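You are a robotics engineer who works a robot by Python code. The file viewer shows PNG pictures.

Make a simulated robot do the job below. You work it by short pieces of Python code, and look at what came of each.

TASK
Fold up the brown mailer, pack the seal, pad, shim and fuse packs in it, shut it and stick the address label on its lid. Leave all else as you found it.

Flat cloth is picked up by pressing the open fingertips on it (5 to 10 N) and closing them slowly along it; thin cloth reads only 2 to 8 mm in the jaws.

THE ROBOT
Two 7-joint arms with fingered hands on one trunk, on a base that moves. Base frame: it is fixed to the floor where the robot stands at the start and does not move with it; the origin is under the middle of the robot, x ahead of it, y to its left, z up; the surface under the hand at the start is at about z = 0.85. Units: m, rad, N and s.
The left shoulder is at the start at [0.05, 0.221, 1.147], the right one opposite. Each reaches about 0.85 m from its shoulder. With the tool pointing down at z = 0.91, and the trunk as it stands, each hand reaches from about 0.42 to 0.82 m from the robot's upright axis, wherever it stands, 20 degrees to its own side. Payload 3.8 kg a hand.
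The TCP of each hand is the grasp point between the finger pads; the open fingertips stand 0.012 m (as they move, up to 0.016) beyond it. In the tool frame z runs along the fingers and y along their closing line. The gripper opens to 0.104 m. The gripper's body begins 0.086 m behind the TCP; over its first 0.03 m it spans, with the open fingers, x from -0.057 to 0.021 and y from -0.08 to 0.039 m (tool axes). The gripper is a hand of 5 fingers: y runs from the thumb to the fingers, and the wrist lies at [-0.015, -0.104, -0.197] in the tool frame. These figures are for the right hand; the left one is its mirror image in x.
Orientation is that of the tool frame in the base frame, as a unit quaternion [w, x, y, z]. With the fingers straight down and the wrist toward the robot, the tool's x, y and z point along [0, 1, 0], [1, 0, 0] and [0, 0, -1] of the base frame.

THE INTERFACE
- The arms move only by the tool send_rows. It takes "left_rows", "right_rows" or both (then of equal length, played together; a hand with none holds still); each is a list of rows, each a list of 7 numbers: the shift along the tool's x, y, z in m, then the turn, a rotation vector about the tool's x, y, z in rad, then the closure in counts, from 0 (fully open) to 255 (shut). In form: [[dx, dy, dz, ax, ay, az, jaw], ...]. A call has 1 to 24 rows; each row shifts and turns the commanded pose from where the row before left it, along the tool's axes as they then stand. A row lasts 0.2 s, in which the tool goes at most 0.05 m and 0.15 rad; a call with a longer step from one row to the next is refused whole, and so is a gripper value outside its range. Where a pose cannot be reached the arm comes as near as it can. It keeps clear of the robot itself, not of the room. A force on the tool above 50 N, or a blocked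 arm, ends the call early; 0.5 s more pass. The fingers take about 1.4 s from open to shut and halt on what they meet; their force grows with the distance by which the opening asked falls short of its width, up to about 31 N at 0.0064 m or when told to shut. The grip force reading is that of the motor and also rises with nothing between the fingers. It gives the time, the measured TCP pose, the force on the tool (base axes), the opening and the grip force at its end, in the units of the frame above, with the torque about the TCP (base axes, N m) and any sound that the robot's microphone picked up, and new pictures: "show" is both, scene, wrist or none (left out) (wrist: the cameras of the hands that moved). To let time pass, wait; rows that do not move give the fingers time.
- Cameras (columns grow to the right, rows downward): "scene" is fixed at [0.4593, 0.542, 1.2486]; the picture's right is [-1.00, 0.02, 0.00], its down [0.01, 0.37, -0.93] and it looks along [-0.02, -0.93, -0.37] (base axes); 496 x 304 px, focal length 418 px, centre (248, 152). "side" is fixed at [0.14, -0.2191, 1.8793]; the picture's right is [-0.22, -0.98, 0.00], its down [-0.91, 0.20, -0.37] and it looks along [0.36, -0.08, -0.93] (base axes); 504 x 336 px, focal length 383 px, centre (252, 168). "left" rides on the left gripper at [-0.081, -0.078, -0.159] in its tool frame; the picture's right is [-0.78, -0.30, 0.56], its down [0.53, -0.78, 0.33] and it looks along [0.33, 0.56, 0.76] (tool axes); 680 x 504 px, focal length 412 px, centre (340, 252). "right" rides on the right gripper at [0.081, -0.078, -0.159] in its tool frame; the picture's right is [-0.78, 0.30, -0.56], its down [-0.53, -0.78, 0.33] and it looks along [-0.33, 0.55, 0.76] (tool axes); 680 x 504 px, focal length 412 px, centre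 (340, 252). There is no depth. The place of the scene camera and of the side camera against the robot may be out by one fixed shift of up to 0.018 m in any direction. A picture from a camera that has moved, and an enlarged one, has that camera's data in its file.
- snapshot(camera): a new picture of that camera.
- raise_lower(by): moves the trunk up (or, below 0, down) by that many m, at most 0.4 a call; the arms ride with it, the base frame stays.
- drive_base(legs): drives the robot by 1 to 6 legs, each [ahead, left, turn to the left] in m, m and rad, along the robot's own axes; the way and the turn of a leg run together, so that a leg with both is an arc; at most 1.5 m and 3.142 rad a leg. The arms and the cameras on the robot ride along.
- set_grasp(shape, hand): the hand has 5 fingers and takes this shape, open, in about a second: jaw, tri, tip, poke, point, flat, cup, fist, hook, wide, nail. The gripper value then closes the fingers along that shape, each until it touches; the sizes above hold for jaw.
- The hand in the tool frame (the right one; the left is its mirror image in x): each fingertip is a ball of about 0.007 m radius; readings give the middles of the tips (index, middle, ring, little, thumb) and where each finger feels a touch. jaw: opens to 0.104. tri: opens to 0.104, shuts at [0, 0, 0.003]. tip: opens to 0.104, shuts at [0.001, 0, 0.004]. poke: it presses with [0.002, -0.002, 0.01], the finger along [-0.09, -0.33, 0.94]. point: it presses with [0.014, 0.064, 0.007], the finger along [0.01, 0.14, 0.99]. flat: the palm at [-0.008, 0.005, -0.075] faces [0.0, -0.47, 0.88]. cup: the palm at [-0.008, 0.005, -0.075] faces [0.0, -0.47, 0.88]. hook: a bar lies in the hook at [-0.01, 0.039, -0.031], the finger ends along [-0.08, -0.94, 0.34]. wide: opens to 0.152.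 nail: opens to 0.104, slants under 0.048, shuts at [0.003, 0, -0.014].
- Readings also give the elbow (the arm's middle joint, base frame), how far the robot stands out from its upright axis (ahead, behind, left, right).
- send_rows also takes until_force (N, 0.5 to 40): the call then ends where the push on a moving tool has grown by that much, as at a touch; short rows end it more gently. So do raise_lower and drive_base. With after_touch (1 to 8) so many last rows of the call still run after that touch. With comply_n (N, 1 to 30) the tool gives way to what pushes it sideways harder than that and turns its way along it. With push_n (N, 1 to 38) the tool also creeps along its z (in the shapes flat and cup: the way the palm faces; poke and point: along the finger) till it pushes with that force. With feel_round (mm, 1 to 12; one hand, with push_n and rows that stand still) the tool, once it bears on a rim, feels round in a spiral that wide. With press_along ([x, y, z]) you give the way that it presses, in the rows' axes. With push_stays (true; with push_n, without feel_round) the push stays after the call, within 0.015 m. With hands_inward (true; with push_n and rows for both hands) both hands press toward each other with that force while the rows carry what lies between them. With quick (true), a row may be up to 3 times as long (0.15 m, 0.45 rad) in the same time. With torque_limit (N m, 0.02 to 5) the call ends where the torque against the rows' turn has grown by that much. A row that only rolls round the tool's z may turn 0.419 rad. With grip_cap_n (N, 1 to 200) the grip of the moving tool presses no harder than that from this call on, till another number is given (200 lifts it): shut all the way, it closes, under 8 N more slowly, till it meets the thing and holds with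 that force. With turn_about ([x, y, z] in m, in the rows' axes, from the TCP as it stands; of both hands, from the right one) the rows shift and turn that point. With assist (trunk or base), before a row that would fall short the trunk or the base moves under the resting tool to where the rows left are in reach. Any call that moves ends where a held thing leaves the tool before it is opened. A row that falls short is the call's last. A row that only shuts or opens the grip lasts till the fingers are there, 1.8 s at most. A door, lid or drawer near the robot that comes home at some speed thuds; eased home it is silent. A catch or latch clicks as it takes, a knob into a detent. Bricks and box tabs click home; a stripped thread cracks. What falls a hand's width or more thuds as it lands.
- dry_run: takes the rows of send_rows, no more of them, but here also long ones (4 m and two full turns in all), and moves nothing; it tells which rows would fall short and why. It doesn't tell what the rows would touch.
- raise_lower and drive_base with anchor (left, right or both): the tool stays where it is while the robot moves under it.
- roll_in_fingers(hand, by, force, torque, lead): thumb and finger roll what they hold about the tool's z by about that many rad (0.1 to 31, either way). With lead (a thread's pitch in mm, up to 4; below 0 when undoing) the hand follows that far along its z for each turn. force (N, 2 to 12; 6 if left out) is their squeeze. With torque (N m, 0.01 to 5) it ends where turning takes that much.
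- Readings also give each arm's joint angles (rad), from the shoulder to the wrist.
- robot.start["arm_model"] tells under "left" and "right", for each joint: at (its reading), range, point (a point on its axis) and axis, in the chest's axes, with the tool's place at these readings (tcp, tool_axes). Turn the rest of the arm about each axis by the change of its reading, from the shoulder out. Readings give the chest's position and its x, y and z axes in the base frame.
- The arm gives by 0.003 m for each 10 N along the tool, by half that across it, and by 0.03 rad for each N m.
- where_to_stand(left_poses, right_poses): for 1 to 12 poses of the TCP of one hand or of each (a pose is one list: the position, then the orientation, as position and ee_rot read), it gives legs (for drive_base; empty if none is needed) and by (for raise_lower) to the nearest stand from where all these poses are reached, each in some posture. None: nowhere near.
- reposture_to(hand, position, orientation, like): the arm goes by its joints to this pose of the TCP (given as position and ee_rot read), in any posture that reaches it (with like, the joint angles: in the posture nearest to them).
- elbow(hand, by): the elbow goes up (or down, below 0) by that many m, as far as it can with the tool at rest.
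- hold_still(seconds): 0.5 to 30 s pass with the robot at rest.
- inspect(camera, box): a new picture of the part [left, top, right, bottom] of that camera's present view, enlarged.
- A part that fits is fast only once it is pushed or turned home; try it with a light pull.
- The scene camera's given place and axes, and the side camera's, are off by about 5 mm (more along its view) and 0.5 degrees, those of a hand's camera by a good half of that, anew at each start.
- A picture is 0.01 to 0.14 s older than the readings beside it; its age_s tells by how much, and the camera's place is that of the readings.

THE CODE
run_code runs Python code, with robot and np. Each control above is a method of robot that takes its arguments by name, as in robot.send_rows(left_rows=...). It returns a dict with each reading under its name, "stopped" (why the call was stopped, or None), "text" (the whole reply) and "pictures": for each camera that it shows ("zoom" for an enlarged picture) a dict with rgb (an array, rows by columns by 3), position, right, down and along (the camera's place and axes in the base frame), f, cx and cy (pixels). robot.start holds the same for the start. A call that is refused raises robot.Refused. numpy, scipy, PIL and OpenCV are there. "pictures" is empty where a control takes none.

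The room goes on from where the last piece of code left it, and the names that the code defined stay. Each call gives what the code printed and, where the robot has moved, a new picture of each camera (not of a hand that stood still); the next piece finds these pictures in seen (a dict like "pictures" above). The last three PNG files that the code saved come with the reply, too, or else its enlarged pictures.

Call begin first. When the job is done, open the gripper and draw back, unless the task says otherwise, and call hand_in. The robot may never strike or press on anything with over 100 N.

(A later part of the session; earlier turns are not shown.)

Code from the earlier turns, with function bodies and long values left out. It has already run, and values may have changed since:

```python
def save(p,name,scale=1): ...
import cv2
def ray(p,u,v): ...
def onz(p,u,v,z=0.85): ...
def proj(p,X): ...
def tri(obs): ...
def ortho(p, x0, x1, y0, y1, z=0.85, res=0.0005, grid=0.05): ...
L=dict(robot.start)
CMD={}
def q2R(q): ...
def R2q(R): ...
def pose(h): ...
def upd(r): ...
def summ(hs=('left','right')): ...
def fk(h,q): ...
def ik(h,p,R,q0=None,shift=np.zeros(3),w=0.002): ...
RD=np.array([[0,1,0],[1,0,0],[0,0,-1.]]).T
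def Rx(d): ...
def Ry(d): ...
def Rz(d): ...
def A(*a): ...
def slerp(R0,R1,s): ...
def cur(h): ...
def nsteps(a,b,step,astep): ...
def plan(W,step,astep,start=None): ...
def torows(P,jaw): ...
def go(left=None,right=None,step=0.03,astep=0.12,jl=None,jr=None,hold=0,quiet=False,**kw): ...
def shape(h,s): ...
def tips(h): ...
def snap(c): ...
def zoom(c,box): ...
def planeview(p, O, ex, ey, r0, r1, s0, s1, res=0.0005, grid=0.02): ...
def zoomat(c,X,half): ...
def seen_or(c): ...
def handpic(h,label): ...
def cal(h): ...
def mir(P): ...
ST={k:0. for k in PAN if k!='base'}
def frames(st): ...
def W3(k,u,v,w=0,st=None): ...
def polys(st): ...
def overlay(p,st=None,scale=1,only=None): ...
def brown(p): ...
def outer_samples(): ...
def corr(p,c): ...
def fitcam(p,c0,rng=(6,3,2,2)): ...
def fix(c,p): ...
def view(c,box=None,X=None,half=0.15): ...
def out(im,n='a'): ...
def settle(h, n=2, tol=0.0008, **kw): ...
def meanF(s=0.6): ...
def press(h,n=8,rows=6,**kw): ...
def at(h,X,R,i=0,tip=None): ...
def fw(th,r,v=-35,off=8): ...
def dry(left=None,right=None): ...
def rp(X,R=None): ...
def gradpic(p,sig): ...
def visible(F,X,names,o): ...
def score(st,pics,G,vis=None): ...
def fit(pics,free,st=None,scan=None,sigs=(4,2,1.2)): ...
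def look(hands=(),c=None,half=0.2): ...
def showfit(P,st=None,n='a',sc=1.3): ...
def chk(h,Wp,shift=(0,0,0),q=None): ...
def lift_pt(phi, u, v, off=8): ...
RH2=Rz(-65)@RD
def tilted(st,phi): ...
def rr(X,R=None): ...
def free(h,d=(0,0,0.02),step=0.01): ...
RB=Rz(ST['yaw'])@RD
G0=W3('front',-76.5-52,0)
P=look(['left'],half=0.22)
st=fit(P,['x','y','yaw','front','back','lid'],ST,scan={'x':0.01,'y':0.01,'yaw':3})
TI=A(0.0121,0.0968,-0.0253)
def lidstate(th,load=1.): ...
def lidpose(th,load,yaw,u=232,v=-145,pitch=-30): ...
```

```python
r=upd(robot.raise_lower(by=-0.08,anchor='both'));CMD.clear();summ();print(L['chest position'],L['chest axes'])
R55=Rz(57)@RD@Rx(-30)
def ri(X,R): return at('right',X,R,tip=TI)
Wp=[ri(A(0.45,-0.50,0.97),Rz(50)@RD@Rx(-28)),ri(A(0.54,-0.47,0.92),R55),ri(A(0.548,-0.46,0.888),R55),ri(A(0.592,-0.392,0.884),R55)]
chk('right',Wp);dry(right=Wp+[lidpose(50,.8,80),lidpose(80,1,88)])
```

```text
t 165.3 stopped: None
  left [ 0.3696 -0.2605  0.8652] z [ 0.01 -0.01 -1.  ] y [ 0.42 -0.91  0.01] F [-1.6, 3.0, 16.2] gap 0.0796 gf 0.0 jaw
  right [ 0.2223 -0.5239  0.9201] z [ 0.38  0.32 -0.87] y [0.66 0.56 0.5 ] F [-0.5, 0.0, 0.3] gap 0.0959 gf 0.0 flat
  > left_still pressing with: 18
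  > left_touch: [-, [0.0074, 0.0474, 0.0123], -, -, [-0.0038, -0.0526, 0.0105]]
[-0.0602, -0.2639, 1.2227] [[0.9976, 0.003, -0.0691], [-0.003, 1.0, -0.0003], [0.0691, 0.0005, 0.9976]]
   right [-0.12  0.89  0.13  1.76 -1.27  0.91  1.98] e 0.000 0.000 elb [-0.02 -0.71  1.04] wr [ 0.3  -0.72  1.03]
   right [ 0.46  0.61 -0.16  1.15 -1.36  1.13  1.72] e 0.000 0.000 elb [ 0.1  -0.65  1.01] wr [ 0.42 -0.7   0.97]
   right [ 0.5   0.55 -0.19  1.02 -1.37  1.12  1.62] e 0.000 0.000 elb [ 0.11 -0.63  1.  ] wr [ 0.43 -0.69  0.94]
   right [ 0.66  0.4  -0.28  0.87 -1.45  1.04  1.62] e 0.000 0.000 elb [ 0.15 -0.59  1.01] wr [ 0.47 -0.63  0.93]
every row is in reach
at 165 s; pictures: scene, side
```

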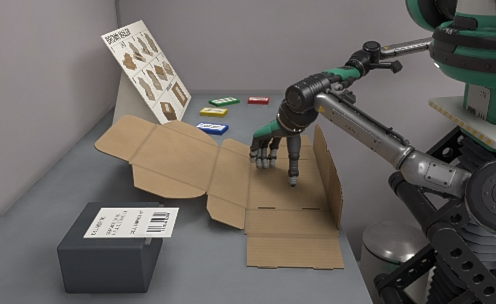

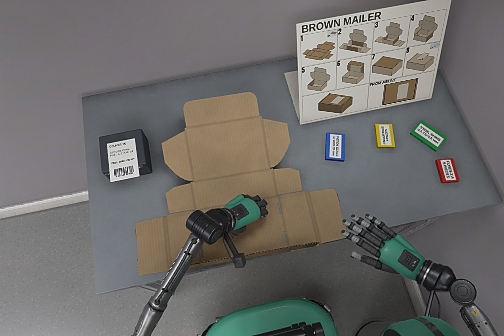

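```python
go(right=Wp[:2],hold=1)
print(tips('right'))
out(cv2.resize(view('scene',X=A(0.5,-0.58,0.93),half=0.14)['rgb'],None,fx=1.6,fy=1.6,interpolation=cv2.INTER_CUBIC),'a')
out(cv2.resize(view('side',X=A(0.52,-0.55,0.9),half=0.18)['rgb'],None,fx=1.6,fy=1.6,interpolation=cv2.INTER_CUBIC),'b')
```

```text
t 168.2 stopped: None
  right [ 0.5115 -0.5367  0.8498] z [ 0.27  0.42 -0.86] y [0.47 0.72 0.5 ] F [-0.7, -0.2, 0.8] gap 0.0959 gf 0.0 flat
  > left_still pressing with: 18
  > left_touch: [-, [0.0081, 0.0484, 0.0128], -, -, [-0.0042, -0.0546, 0.0114]]
  > right joints allow a turn about the tool's z of: [0.698, -1.047]
   err right [ 0.1 -0.4  0.1] mm 0.4 deg  q [0.497, 0.737, -0.361, 1.159, -1.164, 1.023, 1.689]
[[ 0.5402 -0.4707  0.9203]
 [ 0.5656 -0.4744  0.9189]
 [ 0.5792 -0.4952  0.9183]
 [ 0.5836 -0.5275  0.9181]
 [ 0.4921 -0.4945  0.9194]]
at 168 s; pictures: scene, right, side, a.png, b.png
```

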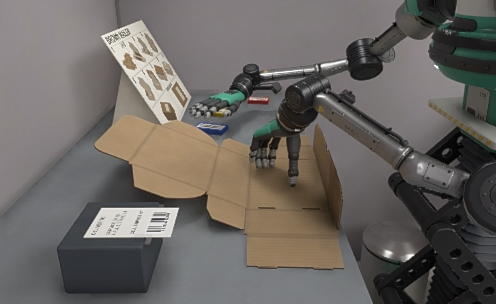

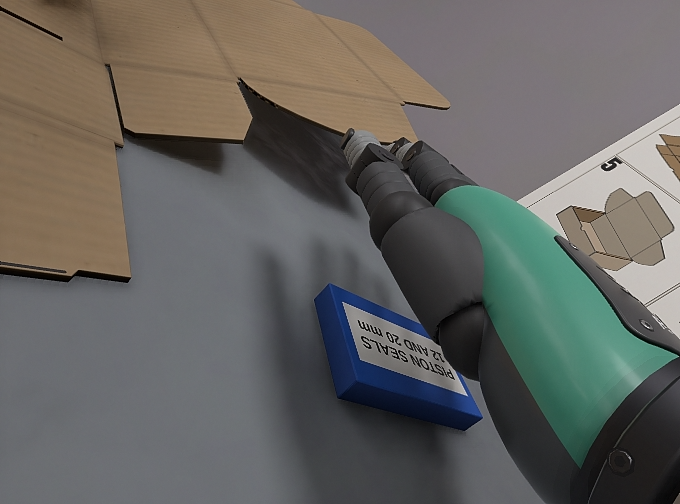

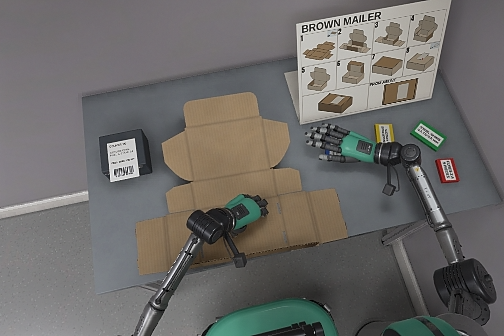

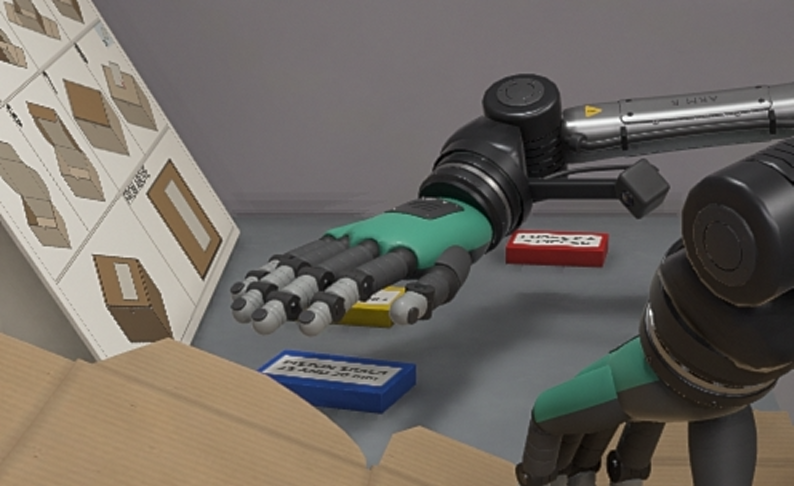

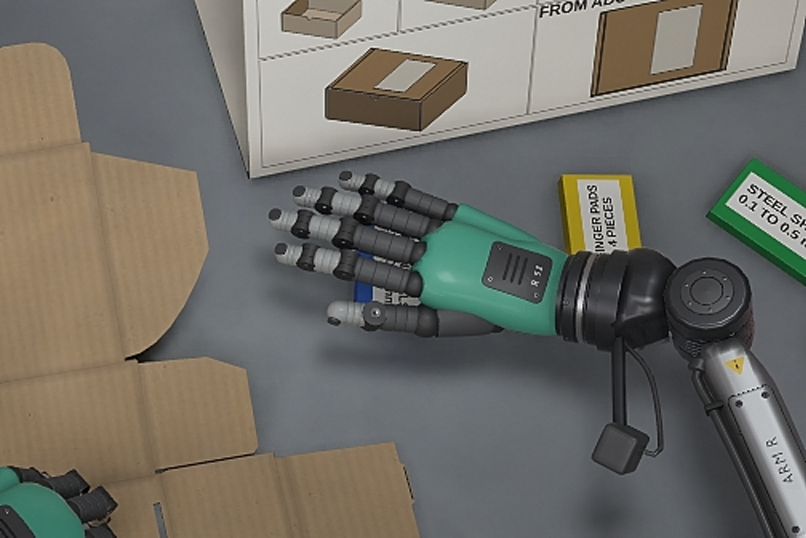

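```python
R55=Rz(57)@RD@Rx(-28)
go(right=[ri(A(0.556,-0.452,0.893),R55),ri(A(0.594,-0.392,0.887),R55)],step=0.01,hold=1)
print(tips('right'))
go(right=[ri(A(0.596,-0.385,0.905),Rz(60)@RD@Rx(-28)),lidpose(28,.3,66,u=245,v=-140),lidpose(36,.6,72,u=242,v=-140),lidpose(45,.8,76,u=240,v=-142)],step=0.008,hold=2)
P=look([],c=A(0.48,-0.27,0.96),half=0.24)
st=fit(P,['x','y','yaw','back','lid','dustR'],lidstate(45,.7),scan={'back':12,'lid':12,'dustR':15})
showfit(P[:2],st,'b')
```

```text
t 171.3 stopped: None
  right [ 0.5643 -0.4595  0.8196] z [ 0.26  0.4  -0.88] y [0.48 0.74 0.47] F [-0.3, 0.2, 0.0] gap 0.0001 gf 0.0 flat
  > left_still pressing with: 18
  > left_touch: [-, [0.0082, 0.0485, 0.0114], -, -, [-0.004, -0.0542, 0.0098]]
  > right joints allow a turn about the tool's z of: [0.524, -0.349]
   err right [0.2 0.8 0.4] mm 0.4 deg  q [0.7, 0.52, -0.506, 0.922, -1.278, 0.944, 1.672]
[[ 0.5939 -0.3914  0.8864]
 [ 0.6192 -0.3951  0.8862]
 [ 0.6328 -0.416   0.886 ]
 [ 0.6373 -0.4483  0.8867]
 [ 0.5457 -0.4153  0.8882]]
t 174.9 stopped: None
  right [ 0.5288 -0.4625  0.9081] z [ 0.12  0.49 -0.86] y [0.21 0.84 0.5 ] F [0.9, -1.0, -1.1] gap 0.0001 gf 0.1 flat
  > left_mean force: [1.35, -1.23, 17.75]
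  > left_still pressing with: 18
  > left_touch: [-, [0.0081, 0.048, 0.0115], -, -, [-0.0037, -0.0528, 0.0105]]
  > right_mean force: [0.94, 0.29, -0.62]
  > right_touch: [[0.0188, 0.0718, -0.0481], -, -, -, -]
  > right joints allow a turn about the tool's z of: [0.873, -0.524]
   err right [-0.1  0.4  0.7] mm 0.2 deg  q [0.813, 0.588, -0.487, 0.976, -1.236, 1.33, 1.667]
fit 525.0 {'x': 0.3599, 'y': -0.2413, 'yaw': -2.3, 'back': 45.7, 'lid': 8.1, 'dustR': 13.9}
at 175 s; pictures: scene, right, left, side, b.png
```

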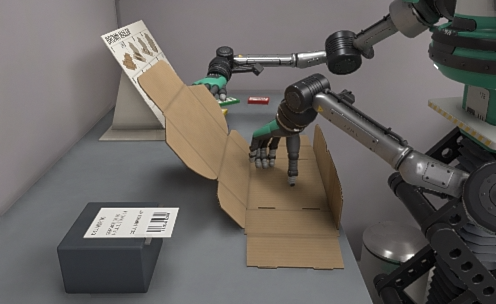

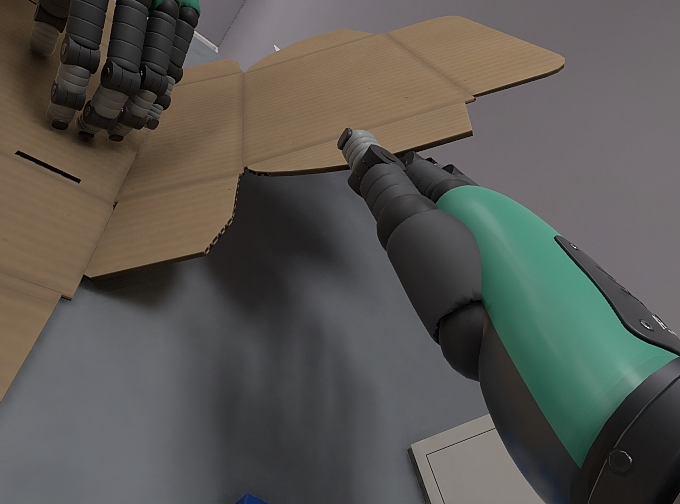

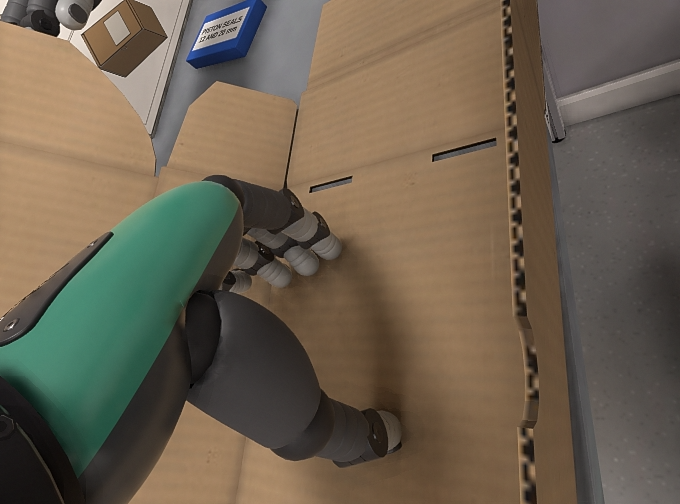

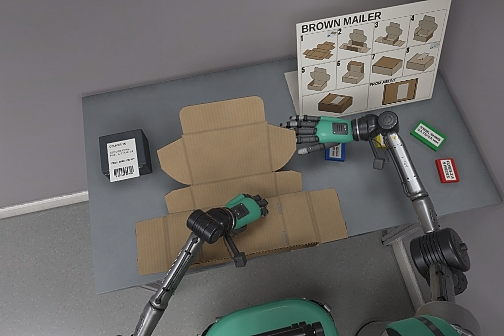

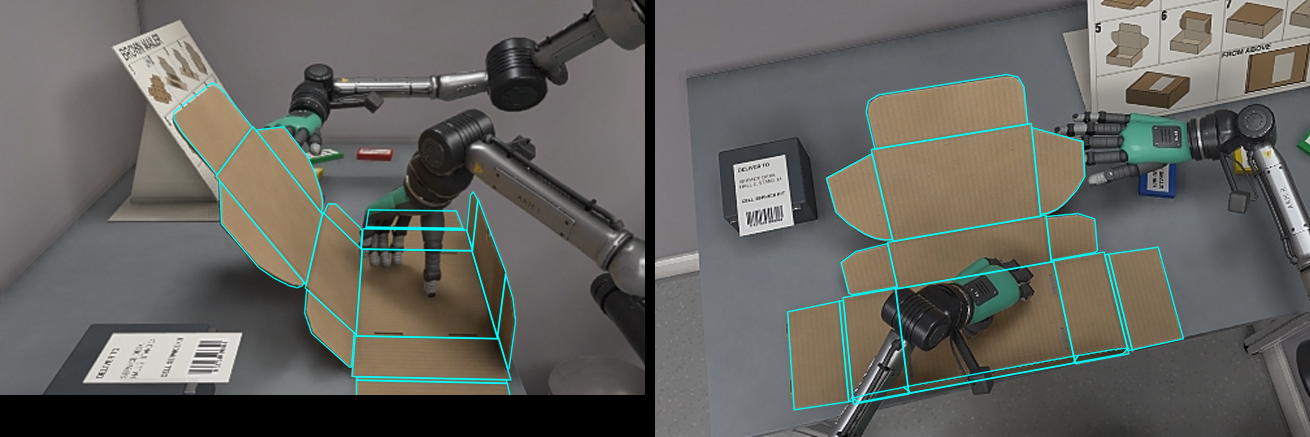

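```python
go(right=[lidpose(55,.85,82,u=240,v=-143),lidpose(66,.9,87,u=240,v=-144),lidpose(76,.95,90,u=240,v=-145)],step=0.008,hold=2)
P=look([],c=A(0.45,-0.27,0.98),half=0.24)
st=fit(P,['x','y','yaw','back','lid','dustR'],lidstate(76,.9),scan={'back':12,'lid':12,'dustR':15})
showfit(P[:2],st,'b')
```

```text
t 178.2 stopped: None
  right [ 0.4613 -0.4613  0.9427] z [-0.    0.5  -0.86] y [0.   0.86 0.5 ] F [-0.2, -0.4, 0.3] gap 0.0961 gf 0.1 flat
  > left_mean force: [0.8, -1.74, 17.51]
  > left_still pressing with: 18
  > left_touch: [-, [0.0077, 0.0471, 0.0119], -, -, [-0.0037, -0.0528, 0.0113]]
  > right_mean force: [1.12, -0.06, 0.57]
  > right_touch: [[0.0186, 0.1015, -0.0268], -, -, -, -]
  > right joints allow a turn about the tool's z of: [1.047, -4.887]
   err right [ 0.4  0.2 -0.2] mm 0.3 deg  q [0.749, 0.7, -0.483, 1.199, -1.147, 1.511, 1.693]
fit 469.8 {'x': 0.3599, 'y': -0.2422, 'yaw': -2.1, 'back': 76.7, 'lid': 10.9, 'dustR': 13.2}
at 178 s; pictures: scene, right, side, b.png
```

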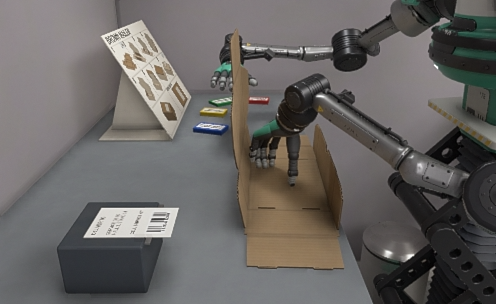

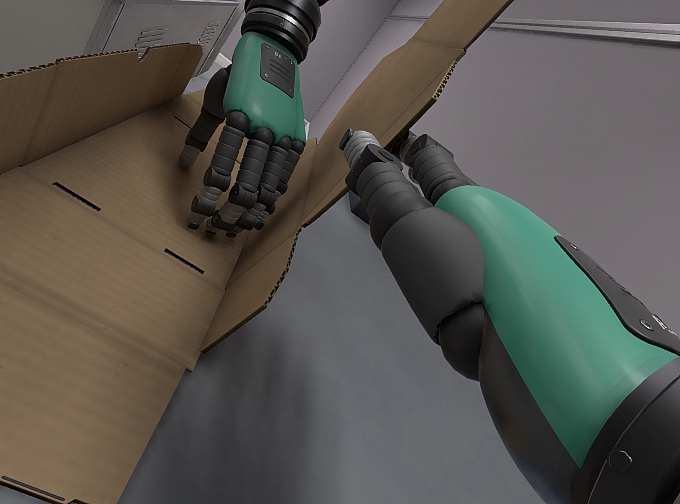

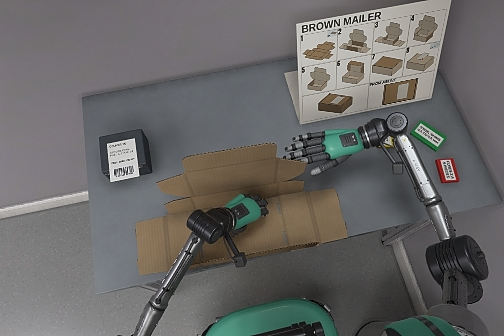

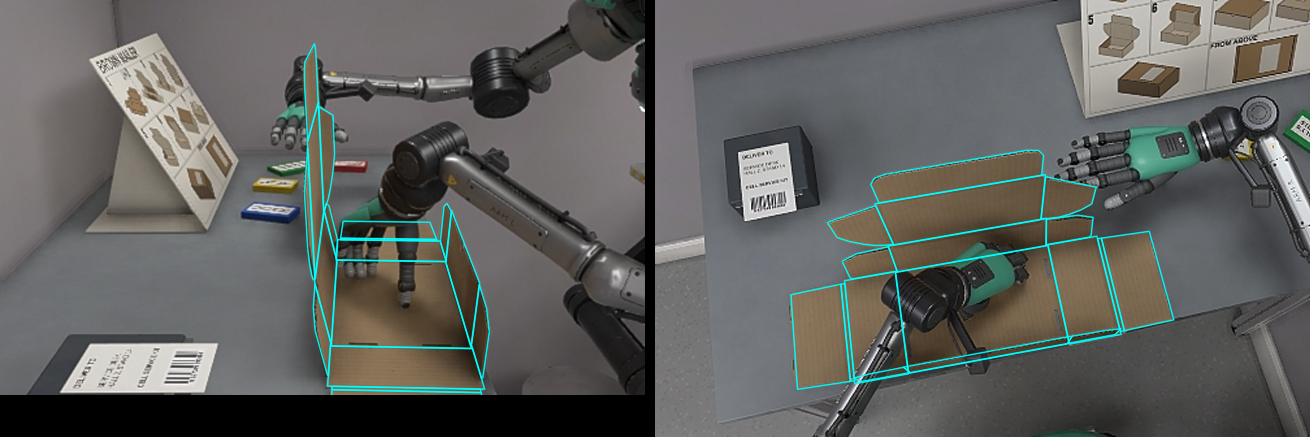

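```python
ST.update(x=st['x'],y=st['y'],yaw=st['yaw'])
go(right=[lidpose(64,.6,86,u=240,v=-144),lidpose(52,.3,80,u=240,v=-142),lidpose(42,0,76,u=240,v=-140)],step=0.012,quiet=True)
free('left',(0,0,0.03))
H=W3('base',-25,208);print(H)
go(left=[(A(0.365,-0.24,0.965),RH2),(A(H[0],H[1],0.965),RH2),(A(H[0],H[1],0.885),RH2)],hold=1)
settle('left')
go(left=(A(H[0],H[1],0.868),RH2),step=0.006,hold=1,quiet=True)
press('left',24,rows=8);print(tips('left'))
P=look([],c=A(0.45,-0.24,0.95),half=0.26)
st=fit(P,['x','y','yaw','back','lid','dustR'],lidstate(45,0),scan={'back':12,'lid':12,'dustR':15})
showfit(P[:2],st,'b')
```

```text
[ 0.3427 -0.0334  0.852 ]
t 185.0 stopped: None
  left [ 0.3421 -0.03    0.8841] z [-0. -0. -1.] y [ 0.43 -0.9  -0.  ] F [-0.4, 0.3, -0.8] gap 0.0794 gf 0.0 jaw
  > left joints allow a turn about the tool's z of: [2.793, -2.618]
   err left [-0.6  3.4 -0.9] mm 0.2 deg  q [0.038, 0.801, -0.031, 2.047, 1.281, -1.368, -0.75]
t 188.9 stopped: None
  left [ 0.3428 -0.0366  0.8637] z [ 0.01 -0.01 -1.  ] y [ 0.42 -0.91  0.01] F [-2.5, 1.7, 26.6] gap 0.0793 gf 0.1 jaw
  > left_mean force: [-0.81, 0.44, 19.34]
  > left_still pressing with: 24
  > left_touch: [-, [0.0079, 0.045, 0.0119], -, -, [-0.004, -0.0539, 0.0105]]
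  > right_mean force: [0.26, -0.02, -0.16]
  > right_touch: [[0.0171, 0.0732, -0.0542], -, -, -, -]
  > left joints allow a turn about the tool's z of: [2.793, -2.793]
[[ 0.3565 -0.0819  0.8601]
 [ 0.3726 -0.0738  0.8605]
 [ 0.3878 -0.0682  0.8654]
 [ 0.4014 -0.0618  0.8798]
 [ 0.3226  0.0072  0.86  ]]
fit 528.0 {'x': 0.3588, 'y': -0.24, 'yaw': -2.4, 'back': 40.5, 'lid': 4.4, 'dustR': 2.7}
at 189 s; pictures: scene, right, left, side, b.png
```

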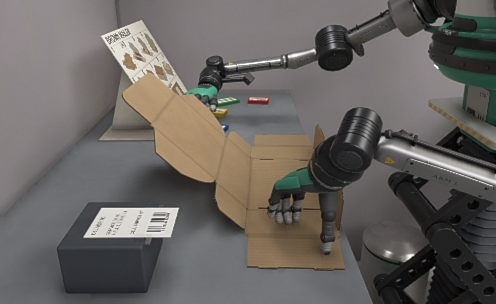

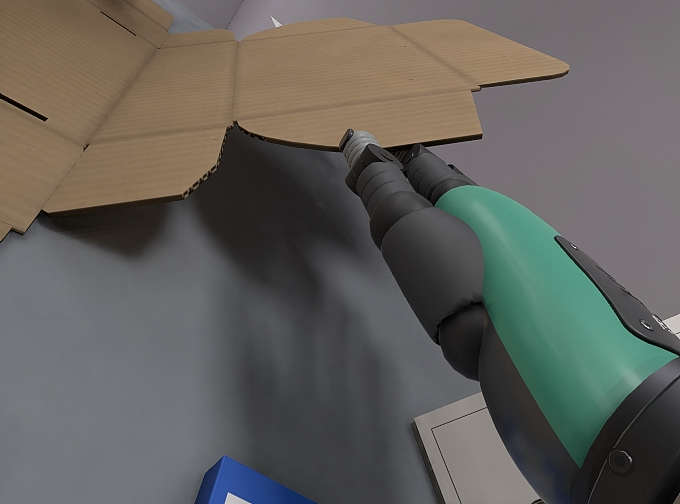

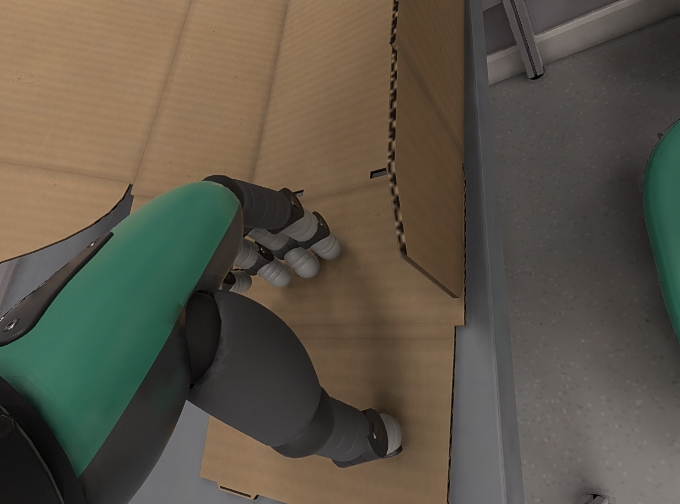

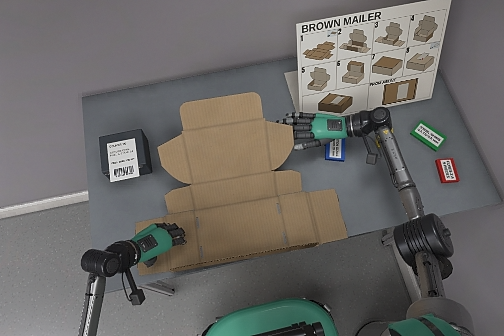

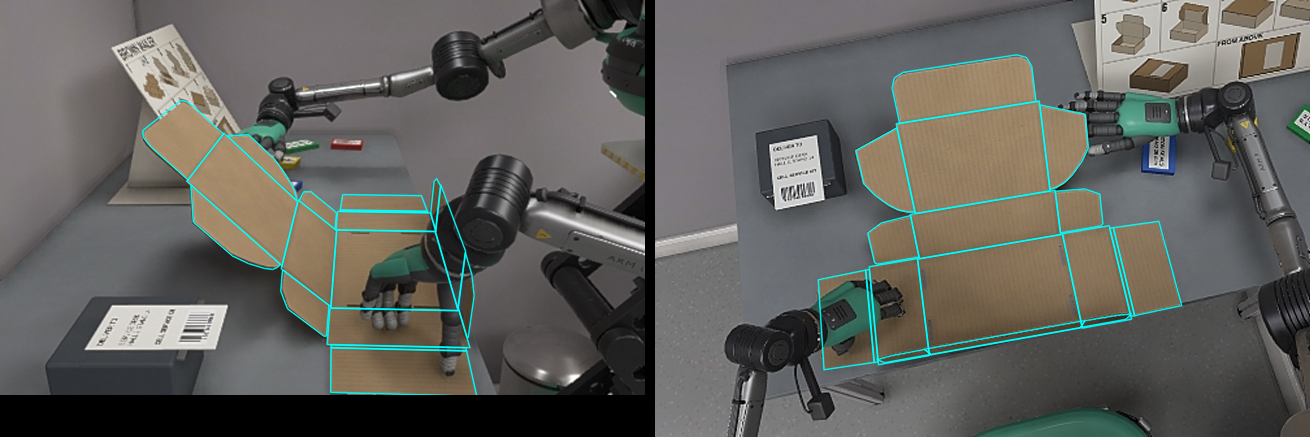

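```python
ST.update(x=st['x'],y=st['y'],yaw=st['yaw'])
def lidstate(th,load=1.):
    return {**ST,'back':th,'lid':3+load*12,'dustR':2+load*12}
go(right=[lidpose(52,.4,81,u=240,v=-142),lidpose(64,.8,86,u=240,v=-144),lidpose(76,1,90,u=240,v=-145),lidpose(88,1,90,u=240,v=-145),lidpose(100,1,90,u=240,v=-145)],step=0.008,hold=2)
P=look([],c=A(0.40,-0.24,0.98),half=0.26)
st=fit(P,['x','y','yaw','back','lid','dustR'],lidstate(100,1),scan={'back':12,'lid':12,'dustR':15,'yaw':4})
showfit(P[:2],st,'b')
```

```text
t 196.3 stopped: None
  right [ 0.3934 -0.4572  0.9388] z [ 0.    0.5  -0.87] y [0.   0.87 0.5 ] F [1.2, -1.5, 0.7] gap 0.096 gf 0.1 flat
  > left_mean force: [-4.16, 3.92, 24.82]
  > left_still pressing with: 24
  > left_touch: [-, [0.0079, 0.0482, 0.0117], -, -, [-0.0039, -0.0536, 0.0106]]
  > right_mean force: [0.93, -0.33, 0.13]
  > right_touch: [[0.0186, 0.0963, -0.0235], -, -, -, -]
  > right joints allow a turn about the tool's z of: [1.047, -4.887]
   err right [1.4 1.3 2.5] mm 0.3 deg  q [0.469, 0.873, -0.393, 1.557, -1.066, 1.381, 1.742]
fit 429.2 {'x': 0.3595, 'y': -0.2382, 'yaw': -2.5, 'back': 103.5, 'lid': 6.9, 'dustR': 6.4}
at 196 s; pictures: scene, right, side, b.png
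```

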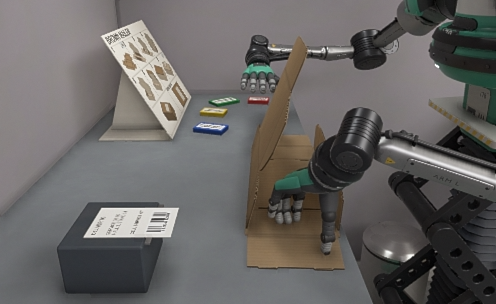

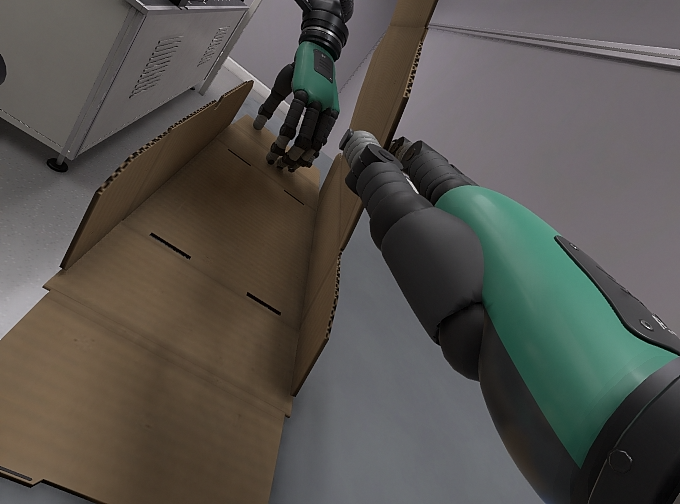

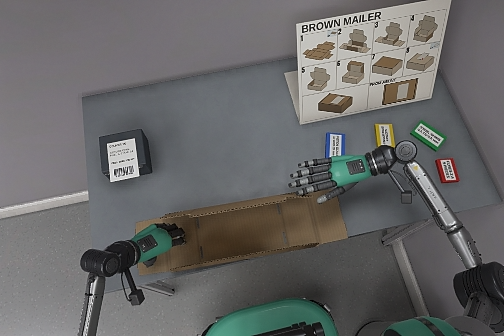

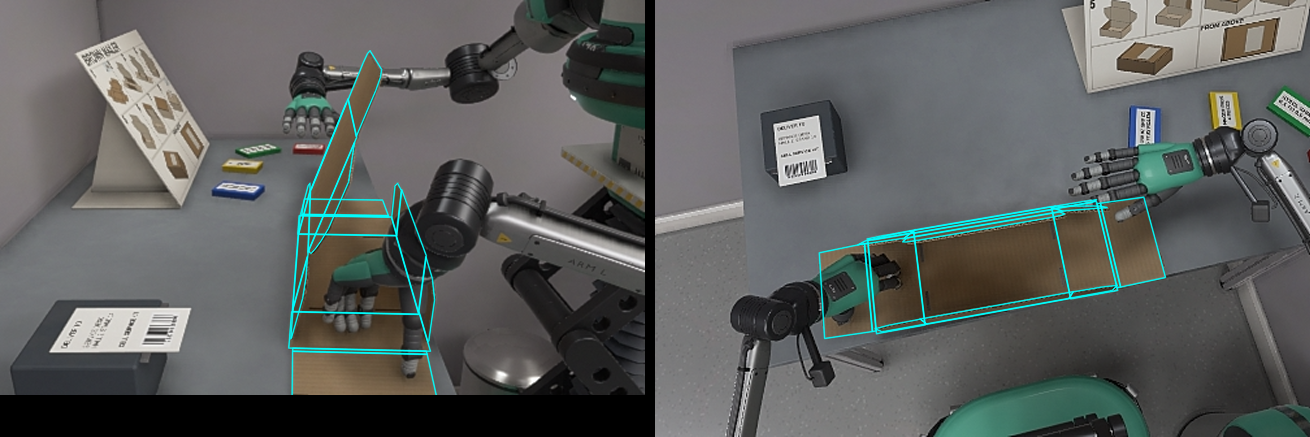

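```python
ST.update(x=st['x'],y=st['y'],yaw=st['yaw'])
def lidstate(th,load=1.):
    return {**ST,'back':th,'lid':2+load*6,'dustR':1+load*6}
go(right=[lidpose(t,1,90,u=240,v=-145) for t in (110,118,126)],step=0.008,hold=2)
P=look([],c=A(0.38,-0.24,0.97),half=0.24)
st=fit(P,['x','y','yaw','back','lid','dustR'],lidstate(126,1),scan={'back':10,'lid':10},sigs=(2,1.2))
showfit(P[:2],st,'a')
go(right=[lidpose(t,l,90,u=240,v=-145) for t,l in ((115,.7),(100,.3),(85,0),(70,0))],step=0.01,hold=2,quiet=True)
P=look([],c=A(0.40,-0.24,0.98),half=0.26)
st=fit(P,['x','y','yaw','back','lid','dustR','front'],lidstate(88,0),scan={'back':12,'lid':10})
showfit(P[:2],st,'b')
```

```text
t 198.8 stopped: None
  right [ 0.3415 -0.4543  0.9116] z [ 0.    0.5  -0.87] y [0.   0.87 0.5 ] F [1.2, -0.6, 0.0] gap 0.0001 gf 0.0 flat
  > left_mean force: [-3.8, 4.12, 24.62]
  > left_still pressing with: 24
  > left_touch: [-, [0.008, 0.0478, 0.0117], -, -, [-0.0043, -0.0543, 0.0097]]
  > right_mean force: [1.16, -0.38, 0.3]
  > right_touch: [[0.0169, 0.0966, -0.0228], -, -, -, -]
  > right joints allow a turn about the tool's z of: [1.047, -4.887]
   err right [ 1.1 -0.2  1.6] mm 0.3 deg  q [0.227, 0.974, -0.323, 1.731, -1.019, 1.269, 1.679]
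fit 407.7 {'x': 0.359, 'y': -0.2406, 'yaw': -2.5, 'back': 123.9, 'lid': 7.5, 'dustR': 8.1}
fit 484.2 {'x': 0.3585, 'y': -0.2401, 'yaw': -2.7, 'back': 84.4, 'lid': 2.8, 'dustR': 1.7, 'front': 81.9}
at 203 s; pictures: scene, right, side, a.png, b.png
```

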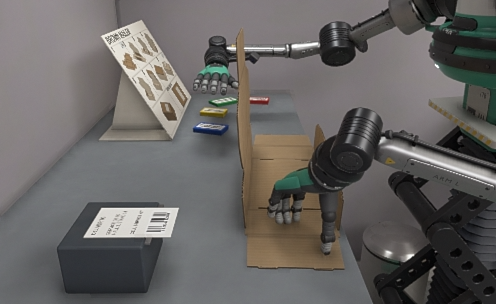

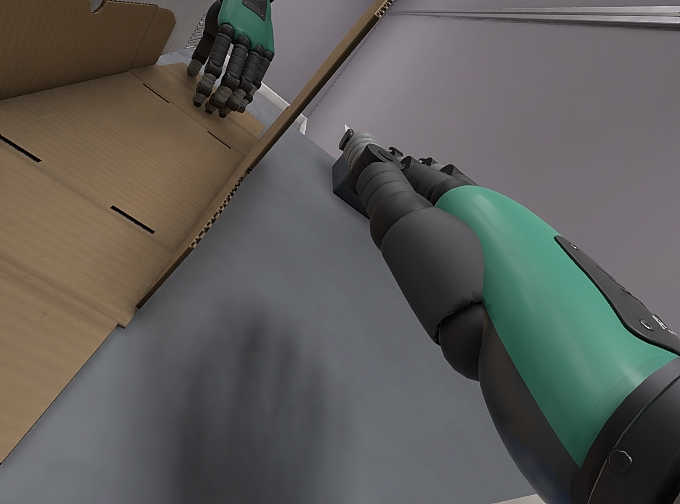

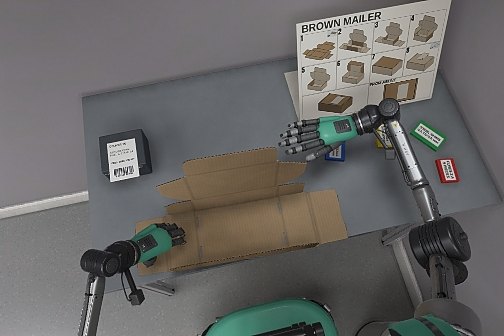

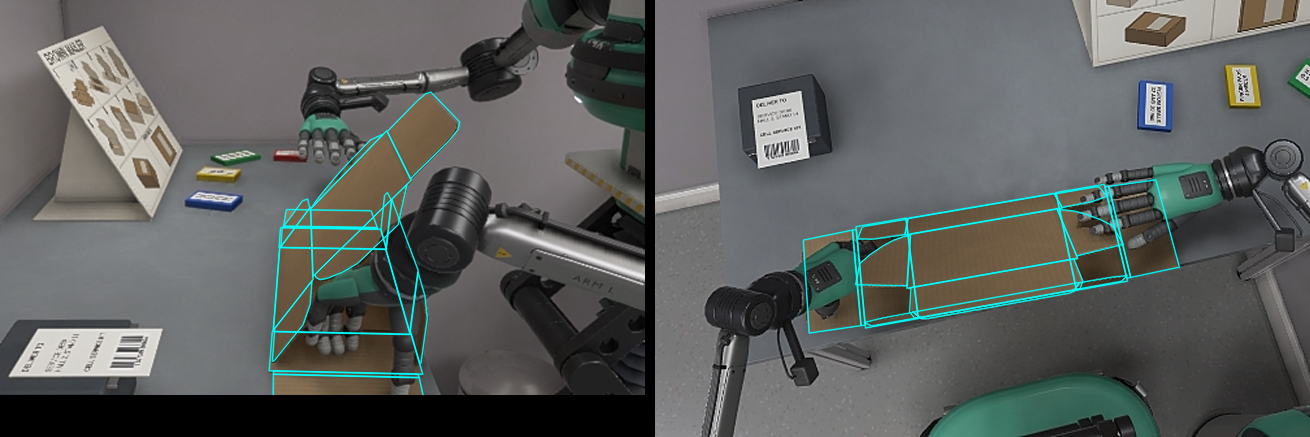

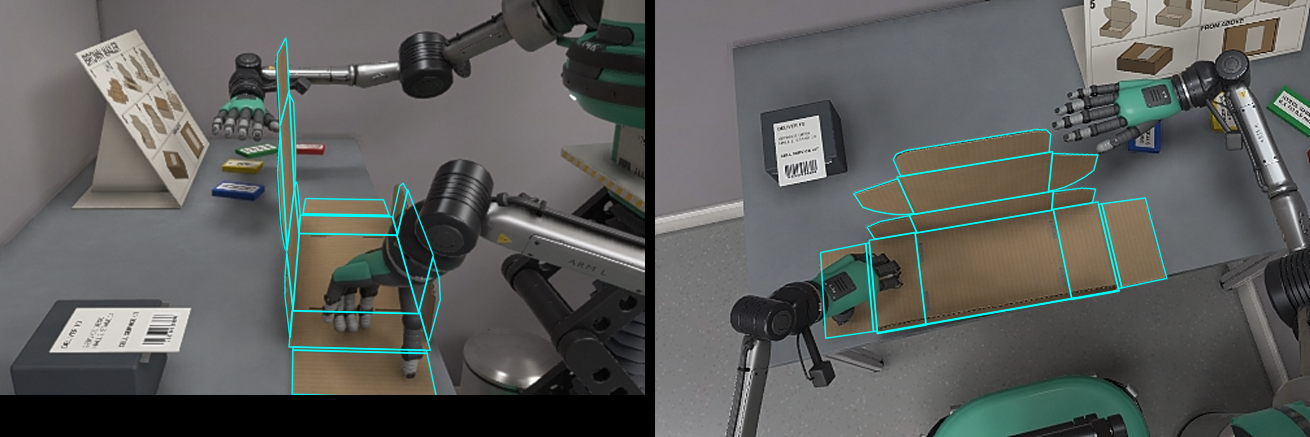

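```python
ST.update(st)
go(right=[ri(A(0.47,-0.47,1.0),Rz(90)@RD@Rx(-30)),ri(A(0.42,-0.47,0.97),Rz(90)@RD@Rx(-28))],step=0.02,hold=2,quiet=True)
def meas(free,hands=('right',),scan=None,n='a',half=0.2,c=None,show=True,sigs=(3,1.8,1.1),st0=None):
    P=look(hands,c=A(ST['x']+0.02,ST['y'],0.93) if c is None else c,half=half)
    st=fit(P,free,st0 or ST,scan=scan,sigs=sigs)
    if show: showfit(P,st,n)
    return st
st=meas(['x','y','yaw','back','lid','front'],scan={'front':8},n='a');print(L['time'])
meanF(20)
st=meas(['x','y','yaw','back','lid','front'],scan={'front':8,'back':8},show=False,st0=st);print(L['time'])
```

```text
fit 591.1 {'x': 0.3589, 'y': -0.2385, 'yaw': -2.6, 'back': 85.8, 'lid': 1.0, 'front': 88.7}
205.3
fit 601.3 {'x': 0.3587, 'y': -0.2385, 'yaw': -2.5, 'back': 85.7, 'lid': 1.0, 'front': 88.9}
225.3
at 225 s; pictures: scene, right, side, a.png
```

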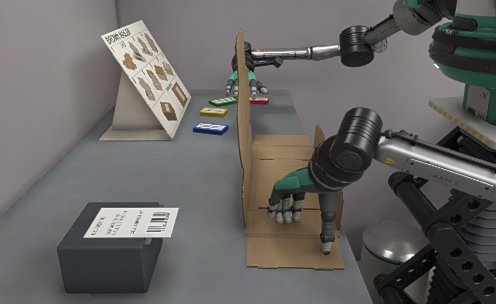

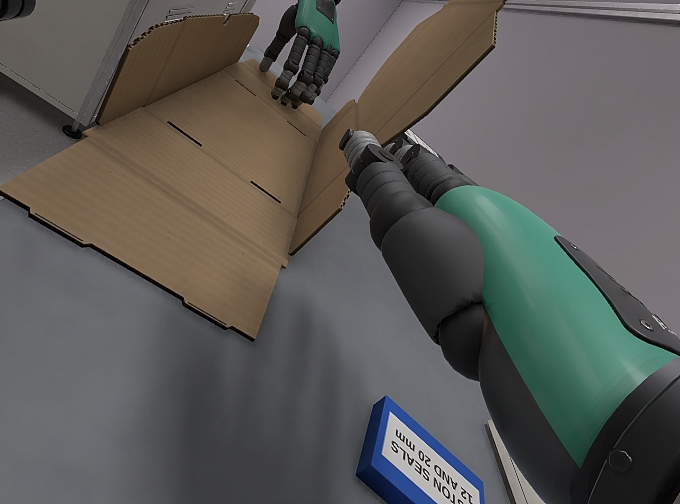

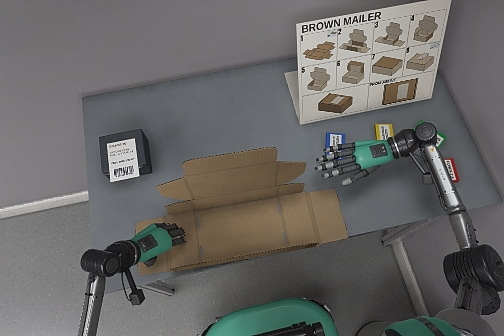

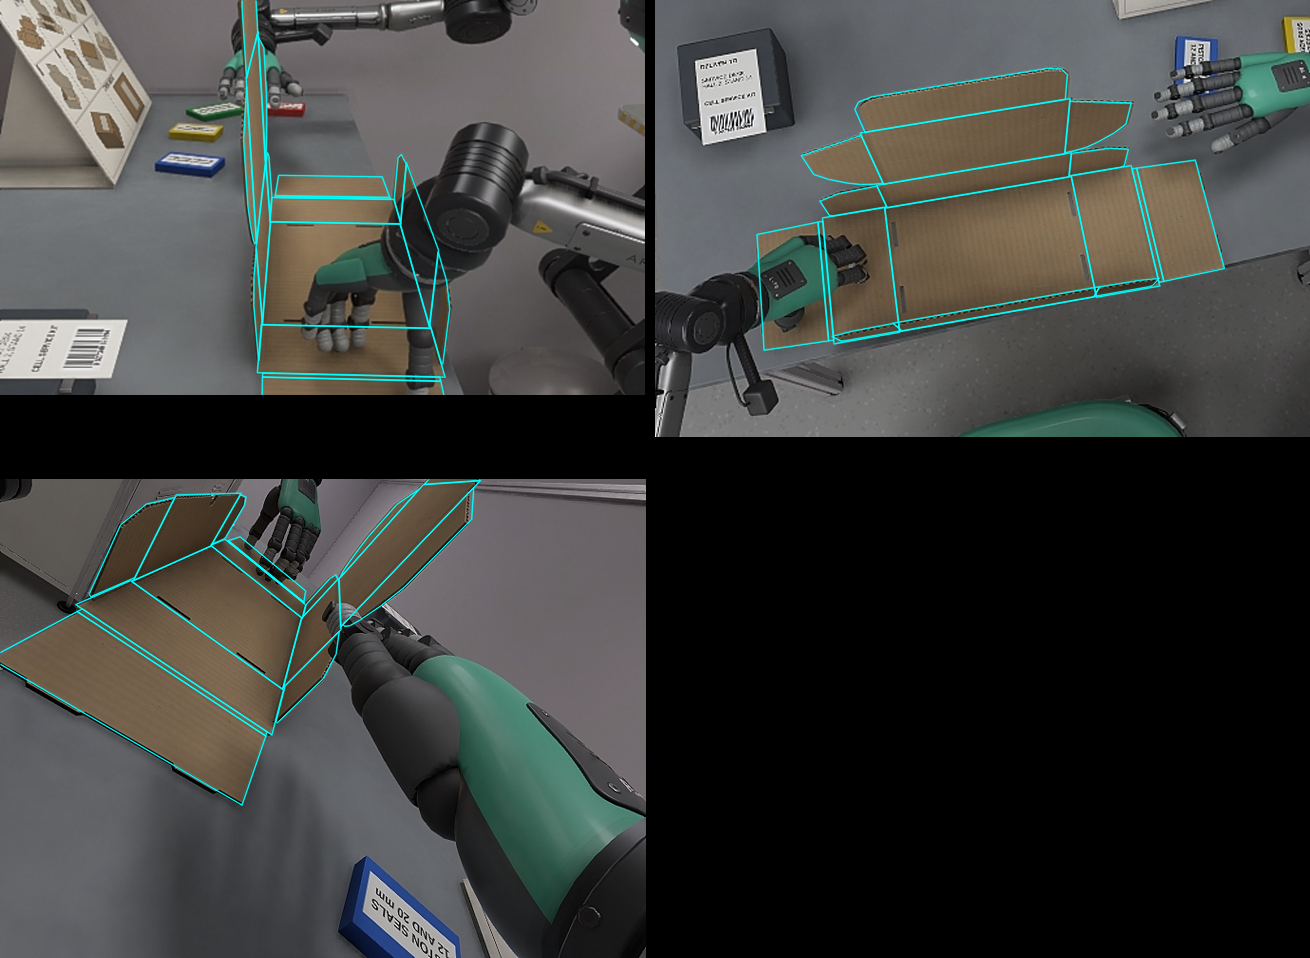

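```python
ST.update(st)
go(right=ri(A(0.45,-0.50,1.0),Rz(90)@RD@Rx(-25)),quiet=True)
shape('right','point');meanF(1)
TP={'right':np.array(L['right_fingertips'][0])};print(TP)
def earpose(h,name,ang,yaw,r=56,hh=42,off=9,pitch=-25):
    su=1 if name[3]=='B' else -1;sv=1 if name[4]=='L' else -1
    X=W3(name,su*(76.5+hh),sv*(116+r),-off,{**ST,name:ang})
    return at(h,X,Rz(ST['yaw']-sv*yaw)@RD@Rx(pitch),tip=TP[h])
def up(w,dz): return (w[0]+A(0,0,dz),w[1])
w0=earpose('right','earBR',-8,90,r=90)
Wp=[up(w0,0.04),w0,earpose('right','earBR',-8,90,r=56)]
Wa=[earpose('right','earBR',a,90-a/12) for a in range(0,127,14)]
dry(right=Wp+Wa)
go(right=Wp,step=0.02,hold=1);print(tips('right')[0],settle('right'))
go(right=Wa[:5],step=0.007,hold=2)
```

```text
right point [[0.0143, 0.064, -0.0004], [-0.0095, -0.0074, -0.0542], [-0.0248, -0.0098, -0.059], [-0.0359, -0.0104, -0.0608], [0.0185, 0.0327, -0.027]] 0.0001 None
{'right': array([0.0143, 0.0619, 0.0001])}
every row is in reach
t 230.1 stopped: None
  right [ 0.4575 -0.4708  0.8672] z [ 0.02  0.42 -0.91] y [0.04 0.91 0.42] F [0.0, 0.9, -0.4] gap 0.0958 gf 0.1 point
  > left_still pressing with: 24
  > left_touch: [-, [0.0078, 0.0475, 0.0125], -, -, [-0.0043, -0.054, 0.0112]]
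  > right joints allow a turn about the tool's z of: [1.047, -4.887]
   err right [-1.8 -1.3  0.7] mm 0.3 deg  q [0.693, 0.702, -0.567, 1.141, -1.201, 1.405, 1.583]
[ 0.4457 -0.4139  0.893 ] [0.002  0.001  0.0003]
t 235.6 stopped: None
  right [ 0.3969 -0.4501  0.8696] z [ 0.05  0.42 -0.91] y [0.11 0.9  0.42] F [0.1, -1.0, -0.3] gap 0.0958 gf 0.0 point
  > left_mean force: [-2.23, 2.74, 24.48]
  > left_still pressing with: 24
  > left_touch: [-, [0.0076, 0.0479, 0.0118], -, -, [-0.0041, -0.0535, 0.011]]
  > right_mean force: [0.8, -0.53, -0.41]
  > right_touch: [[0.0189, 0.0659, 0.0049], -, -, -, -]
  > right joints allow a turn about the tool's z of: [0.873, -5.061]
   err right [-0.6  2.2 -1.3] mm 0.2 deg  q [0.394, 0.867, -0.461, 1.559, -1.173, 1.19, 1.731]
at 236 s; pictures: scene, right, side
```

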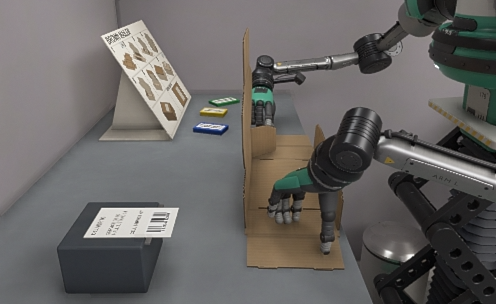

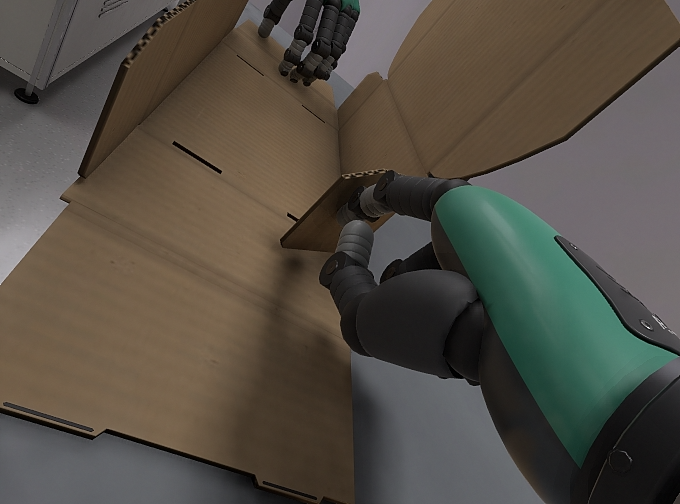

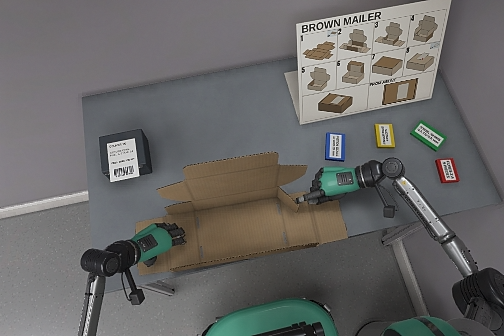

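```python
go(right=Wa[5:]+[earpose('right','earBR',129,80)],step=0.007,hold=4)
st=meas(['x','y','yaw','back','earBR'],st0={**ST,'earBR':125},scan={'earBR':12},n='a')
w=earpose('right','earBR',90,80,r=50)
go(right=[w,(w[0]+A(0,-0.035,0.005),w[1])],step=0.01,hold=1,quiet=True)
st=meas(['x','y','yaw','back','earBR'],st0={**ST,'earBR':88},scan={'earBR':15},show=False)
```

```text
t 239.1 stopped: None
  right [ 0.3868 -0.3852  0.8692] z [ 0.1   0.41 -0.91] y [0.19 0.89 0.42] F [-0.7, -0.1, -0.4] gap 0.0958 gf 0.0 point
  > left_mean force: [-0.76, 1.94, 24.17]
  > left_still pressing with: 24
  > left_touch: [-, [0.0078, 0.0477, 0.0124], -, -, [-0.0036, -0.0524, 0.0114]]
  > right_mean force: [-0.73, -0.82, 0.17]
  > right_touch: [[0.0104, 0.068, 0.0048], -, -, -, -]
  > right joints allow a turn about the tool's z of: [0.698, -6.283]
   err right [-0.5  0.3 -2.3] mm 0.5 deg  q [0.347, 0.85, -0.531, 1.751, -1.309, 0.955, 1.929]
fit 491.7 {'x': 0.3587, 'y': -0.2388, 'yaw': -2.6, 'back': 83.1, 'earBR': 129.1}
fit 512.4 {'x': 0.3584, 'y': -0.2382, 'yaw': -2.5, 'back': 80.8, 'earBR': 86.2}
at 241 s; pictures: scene, right, side, a.png
```

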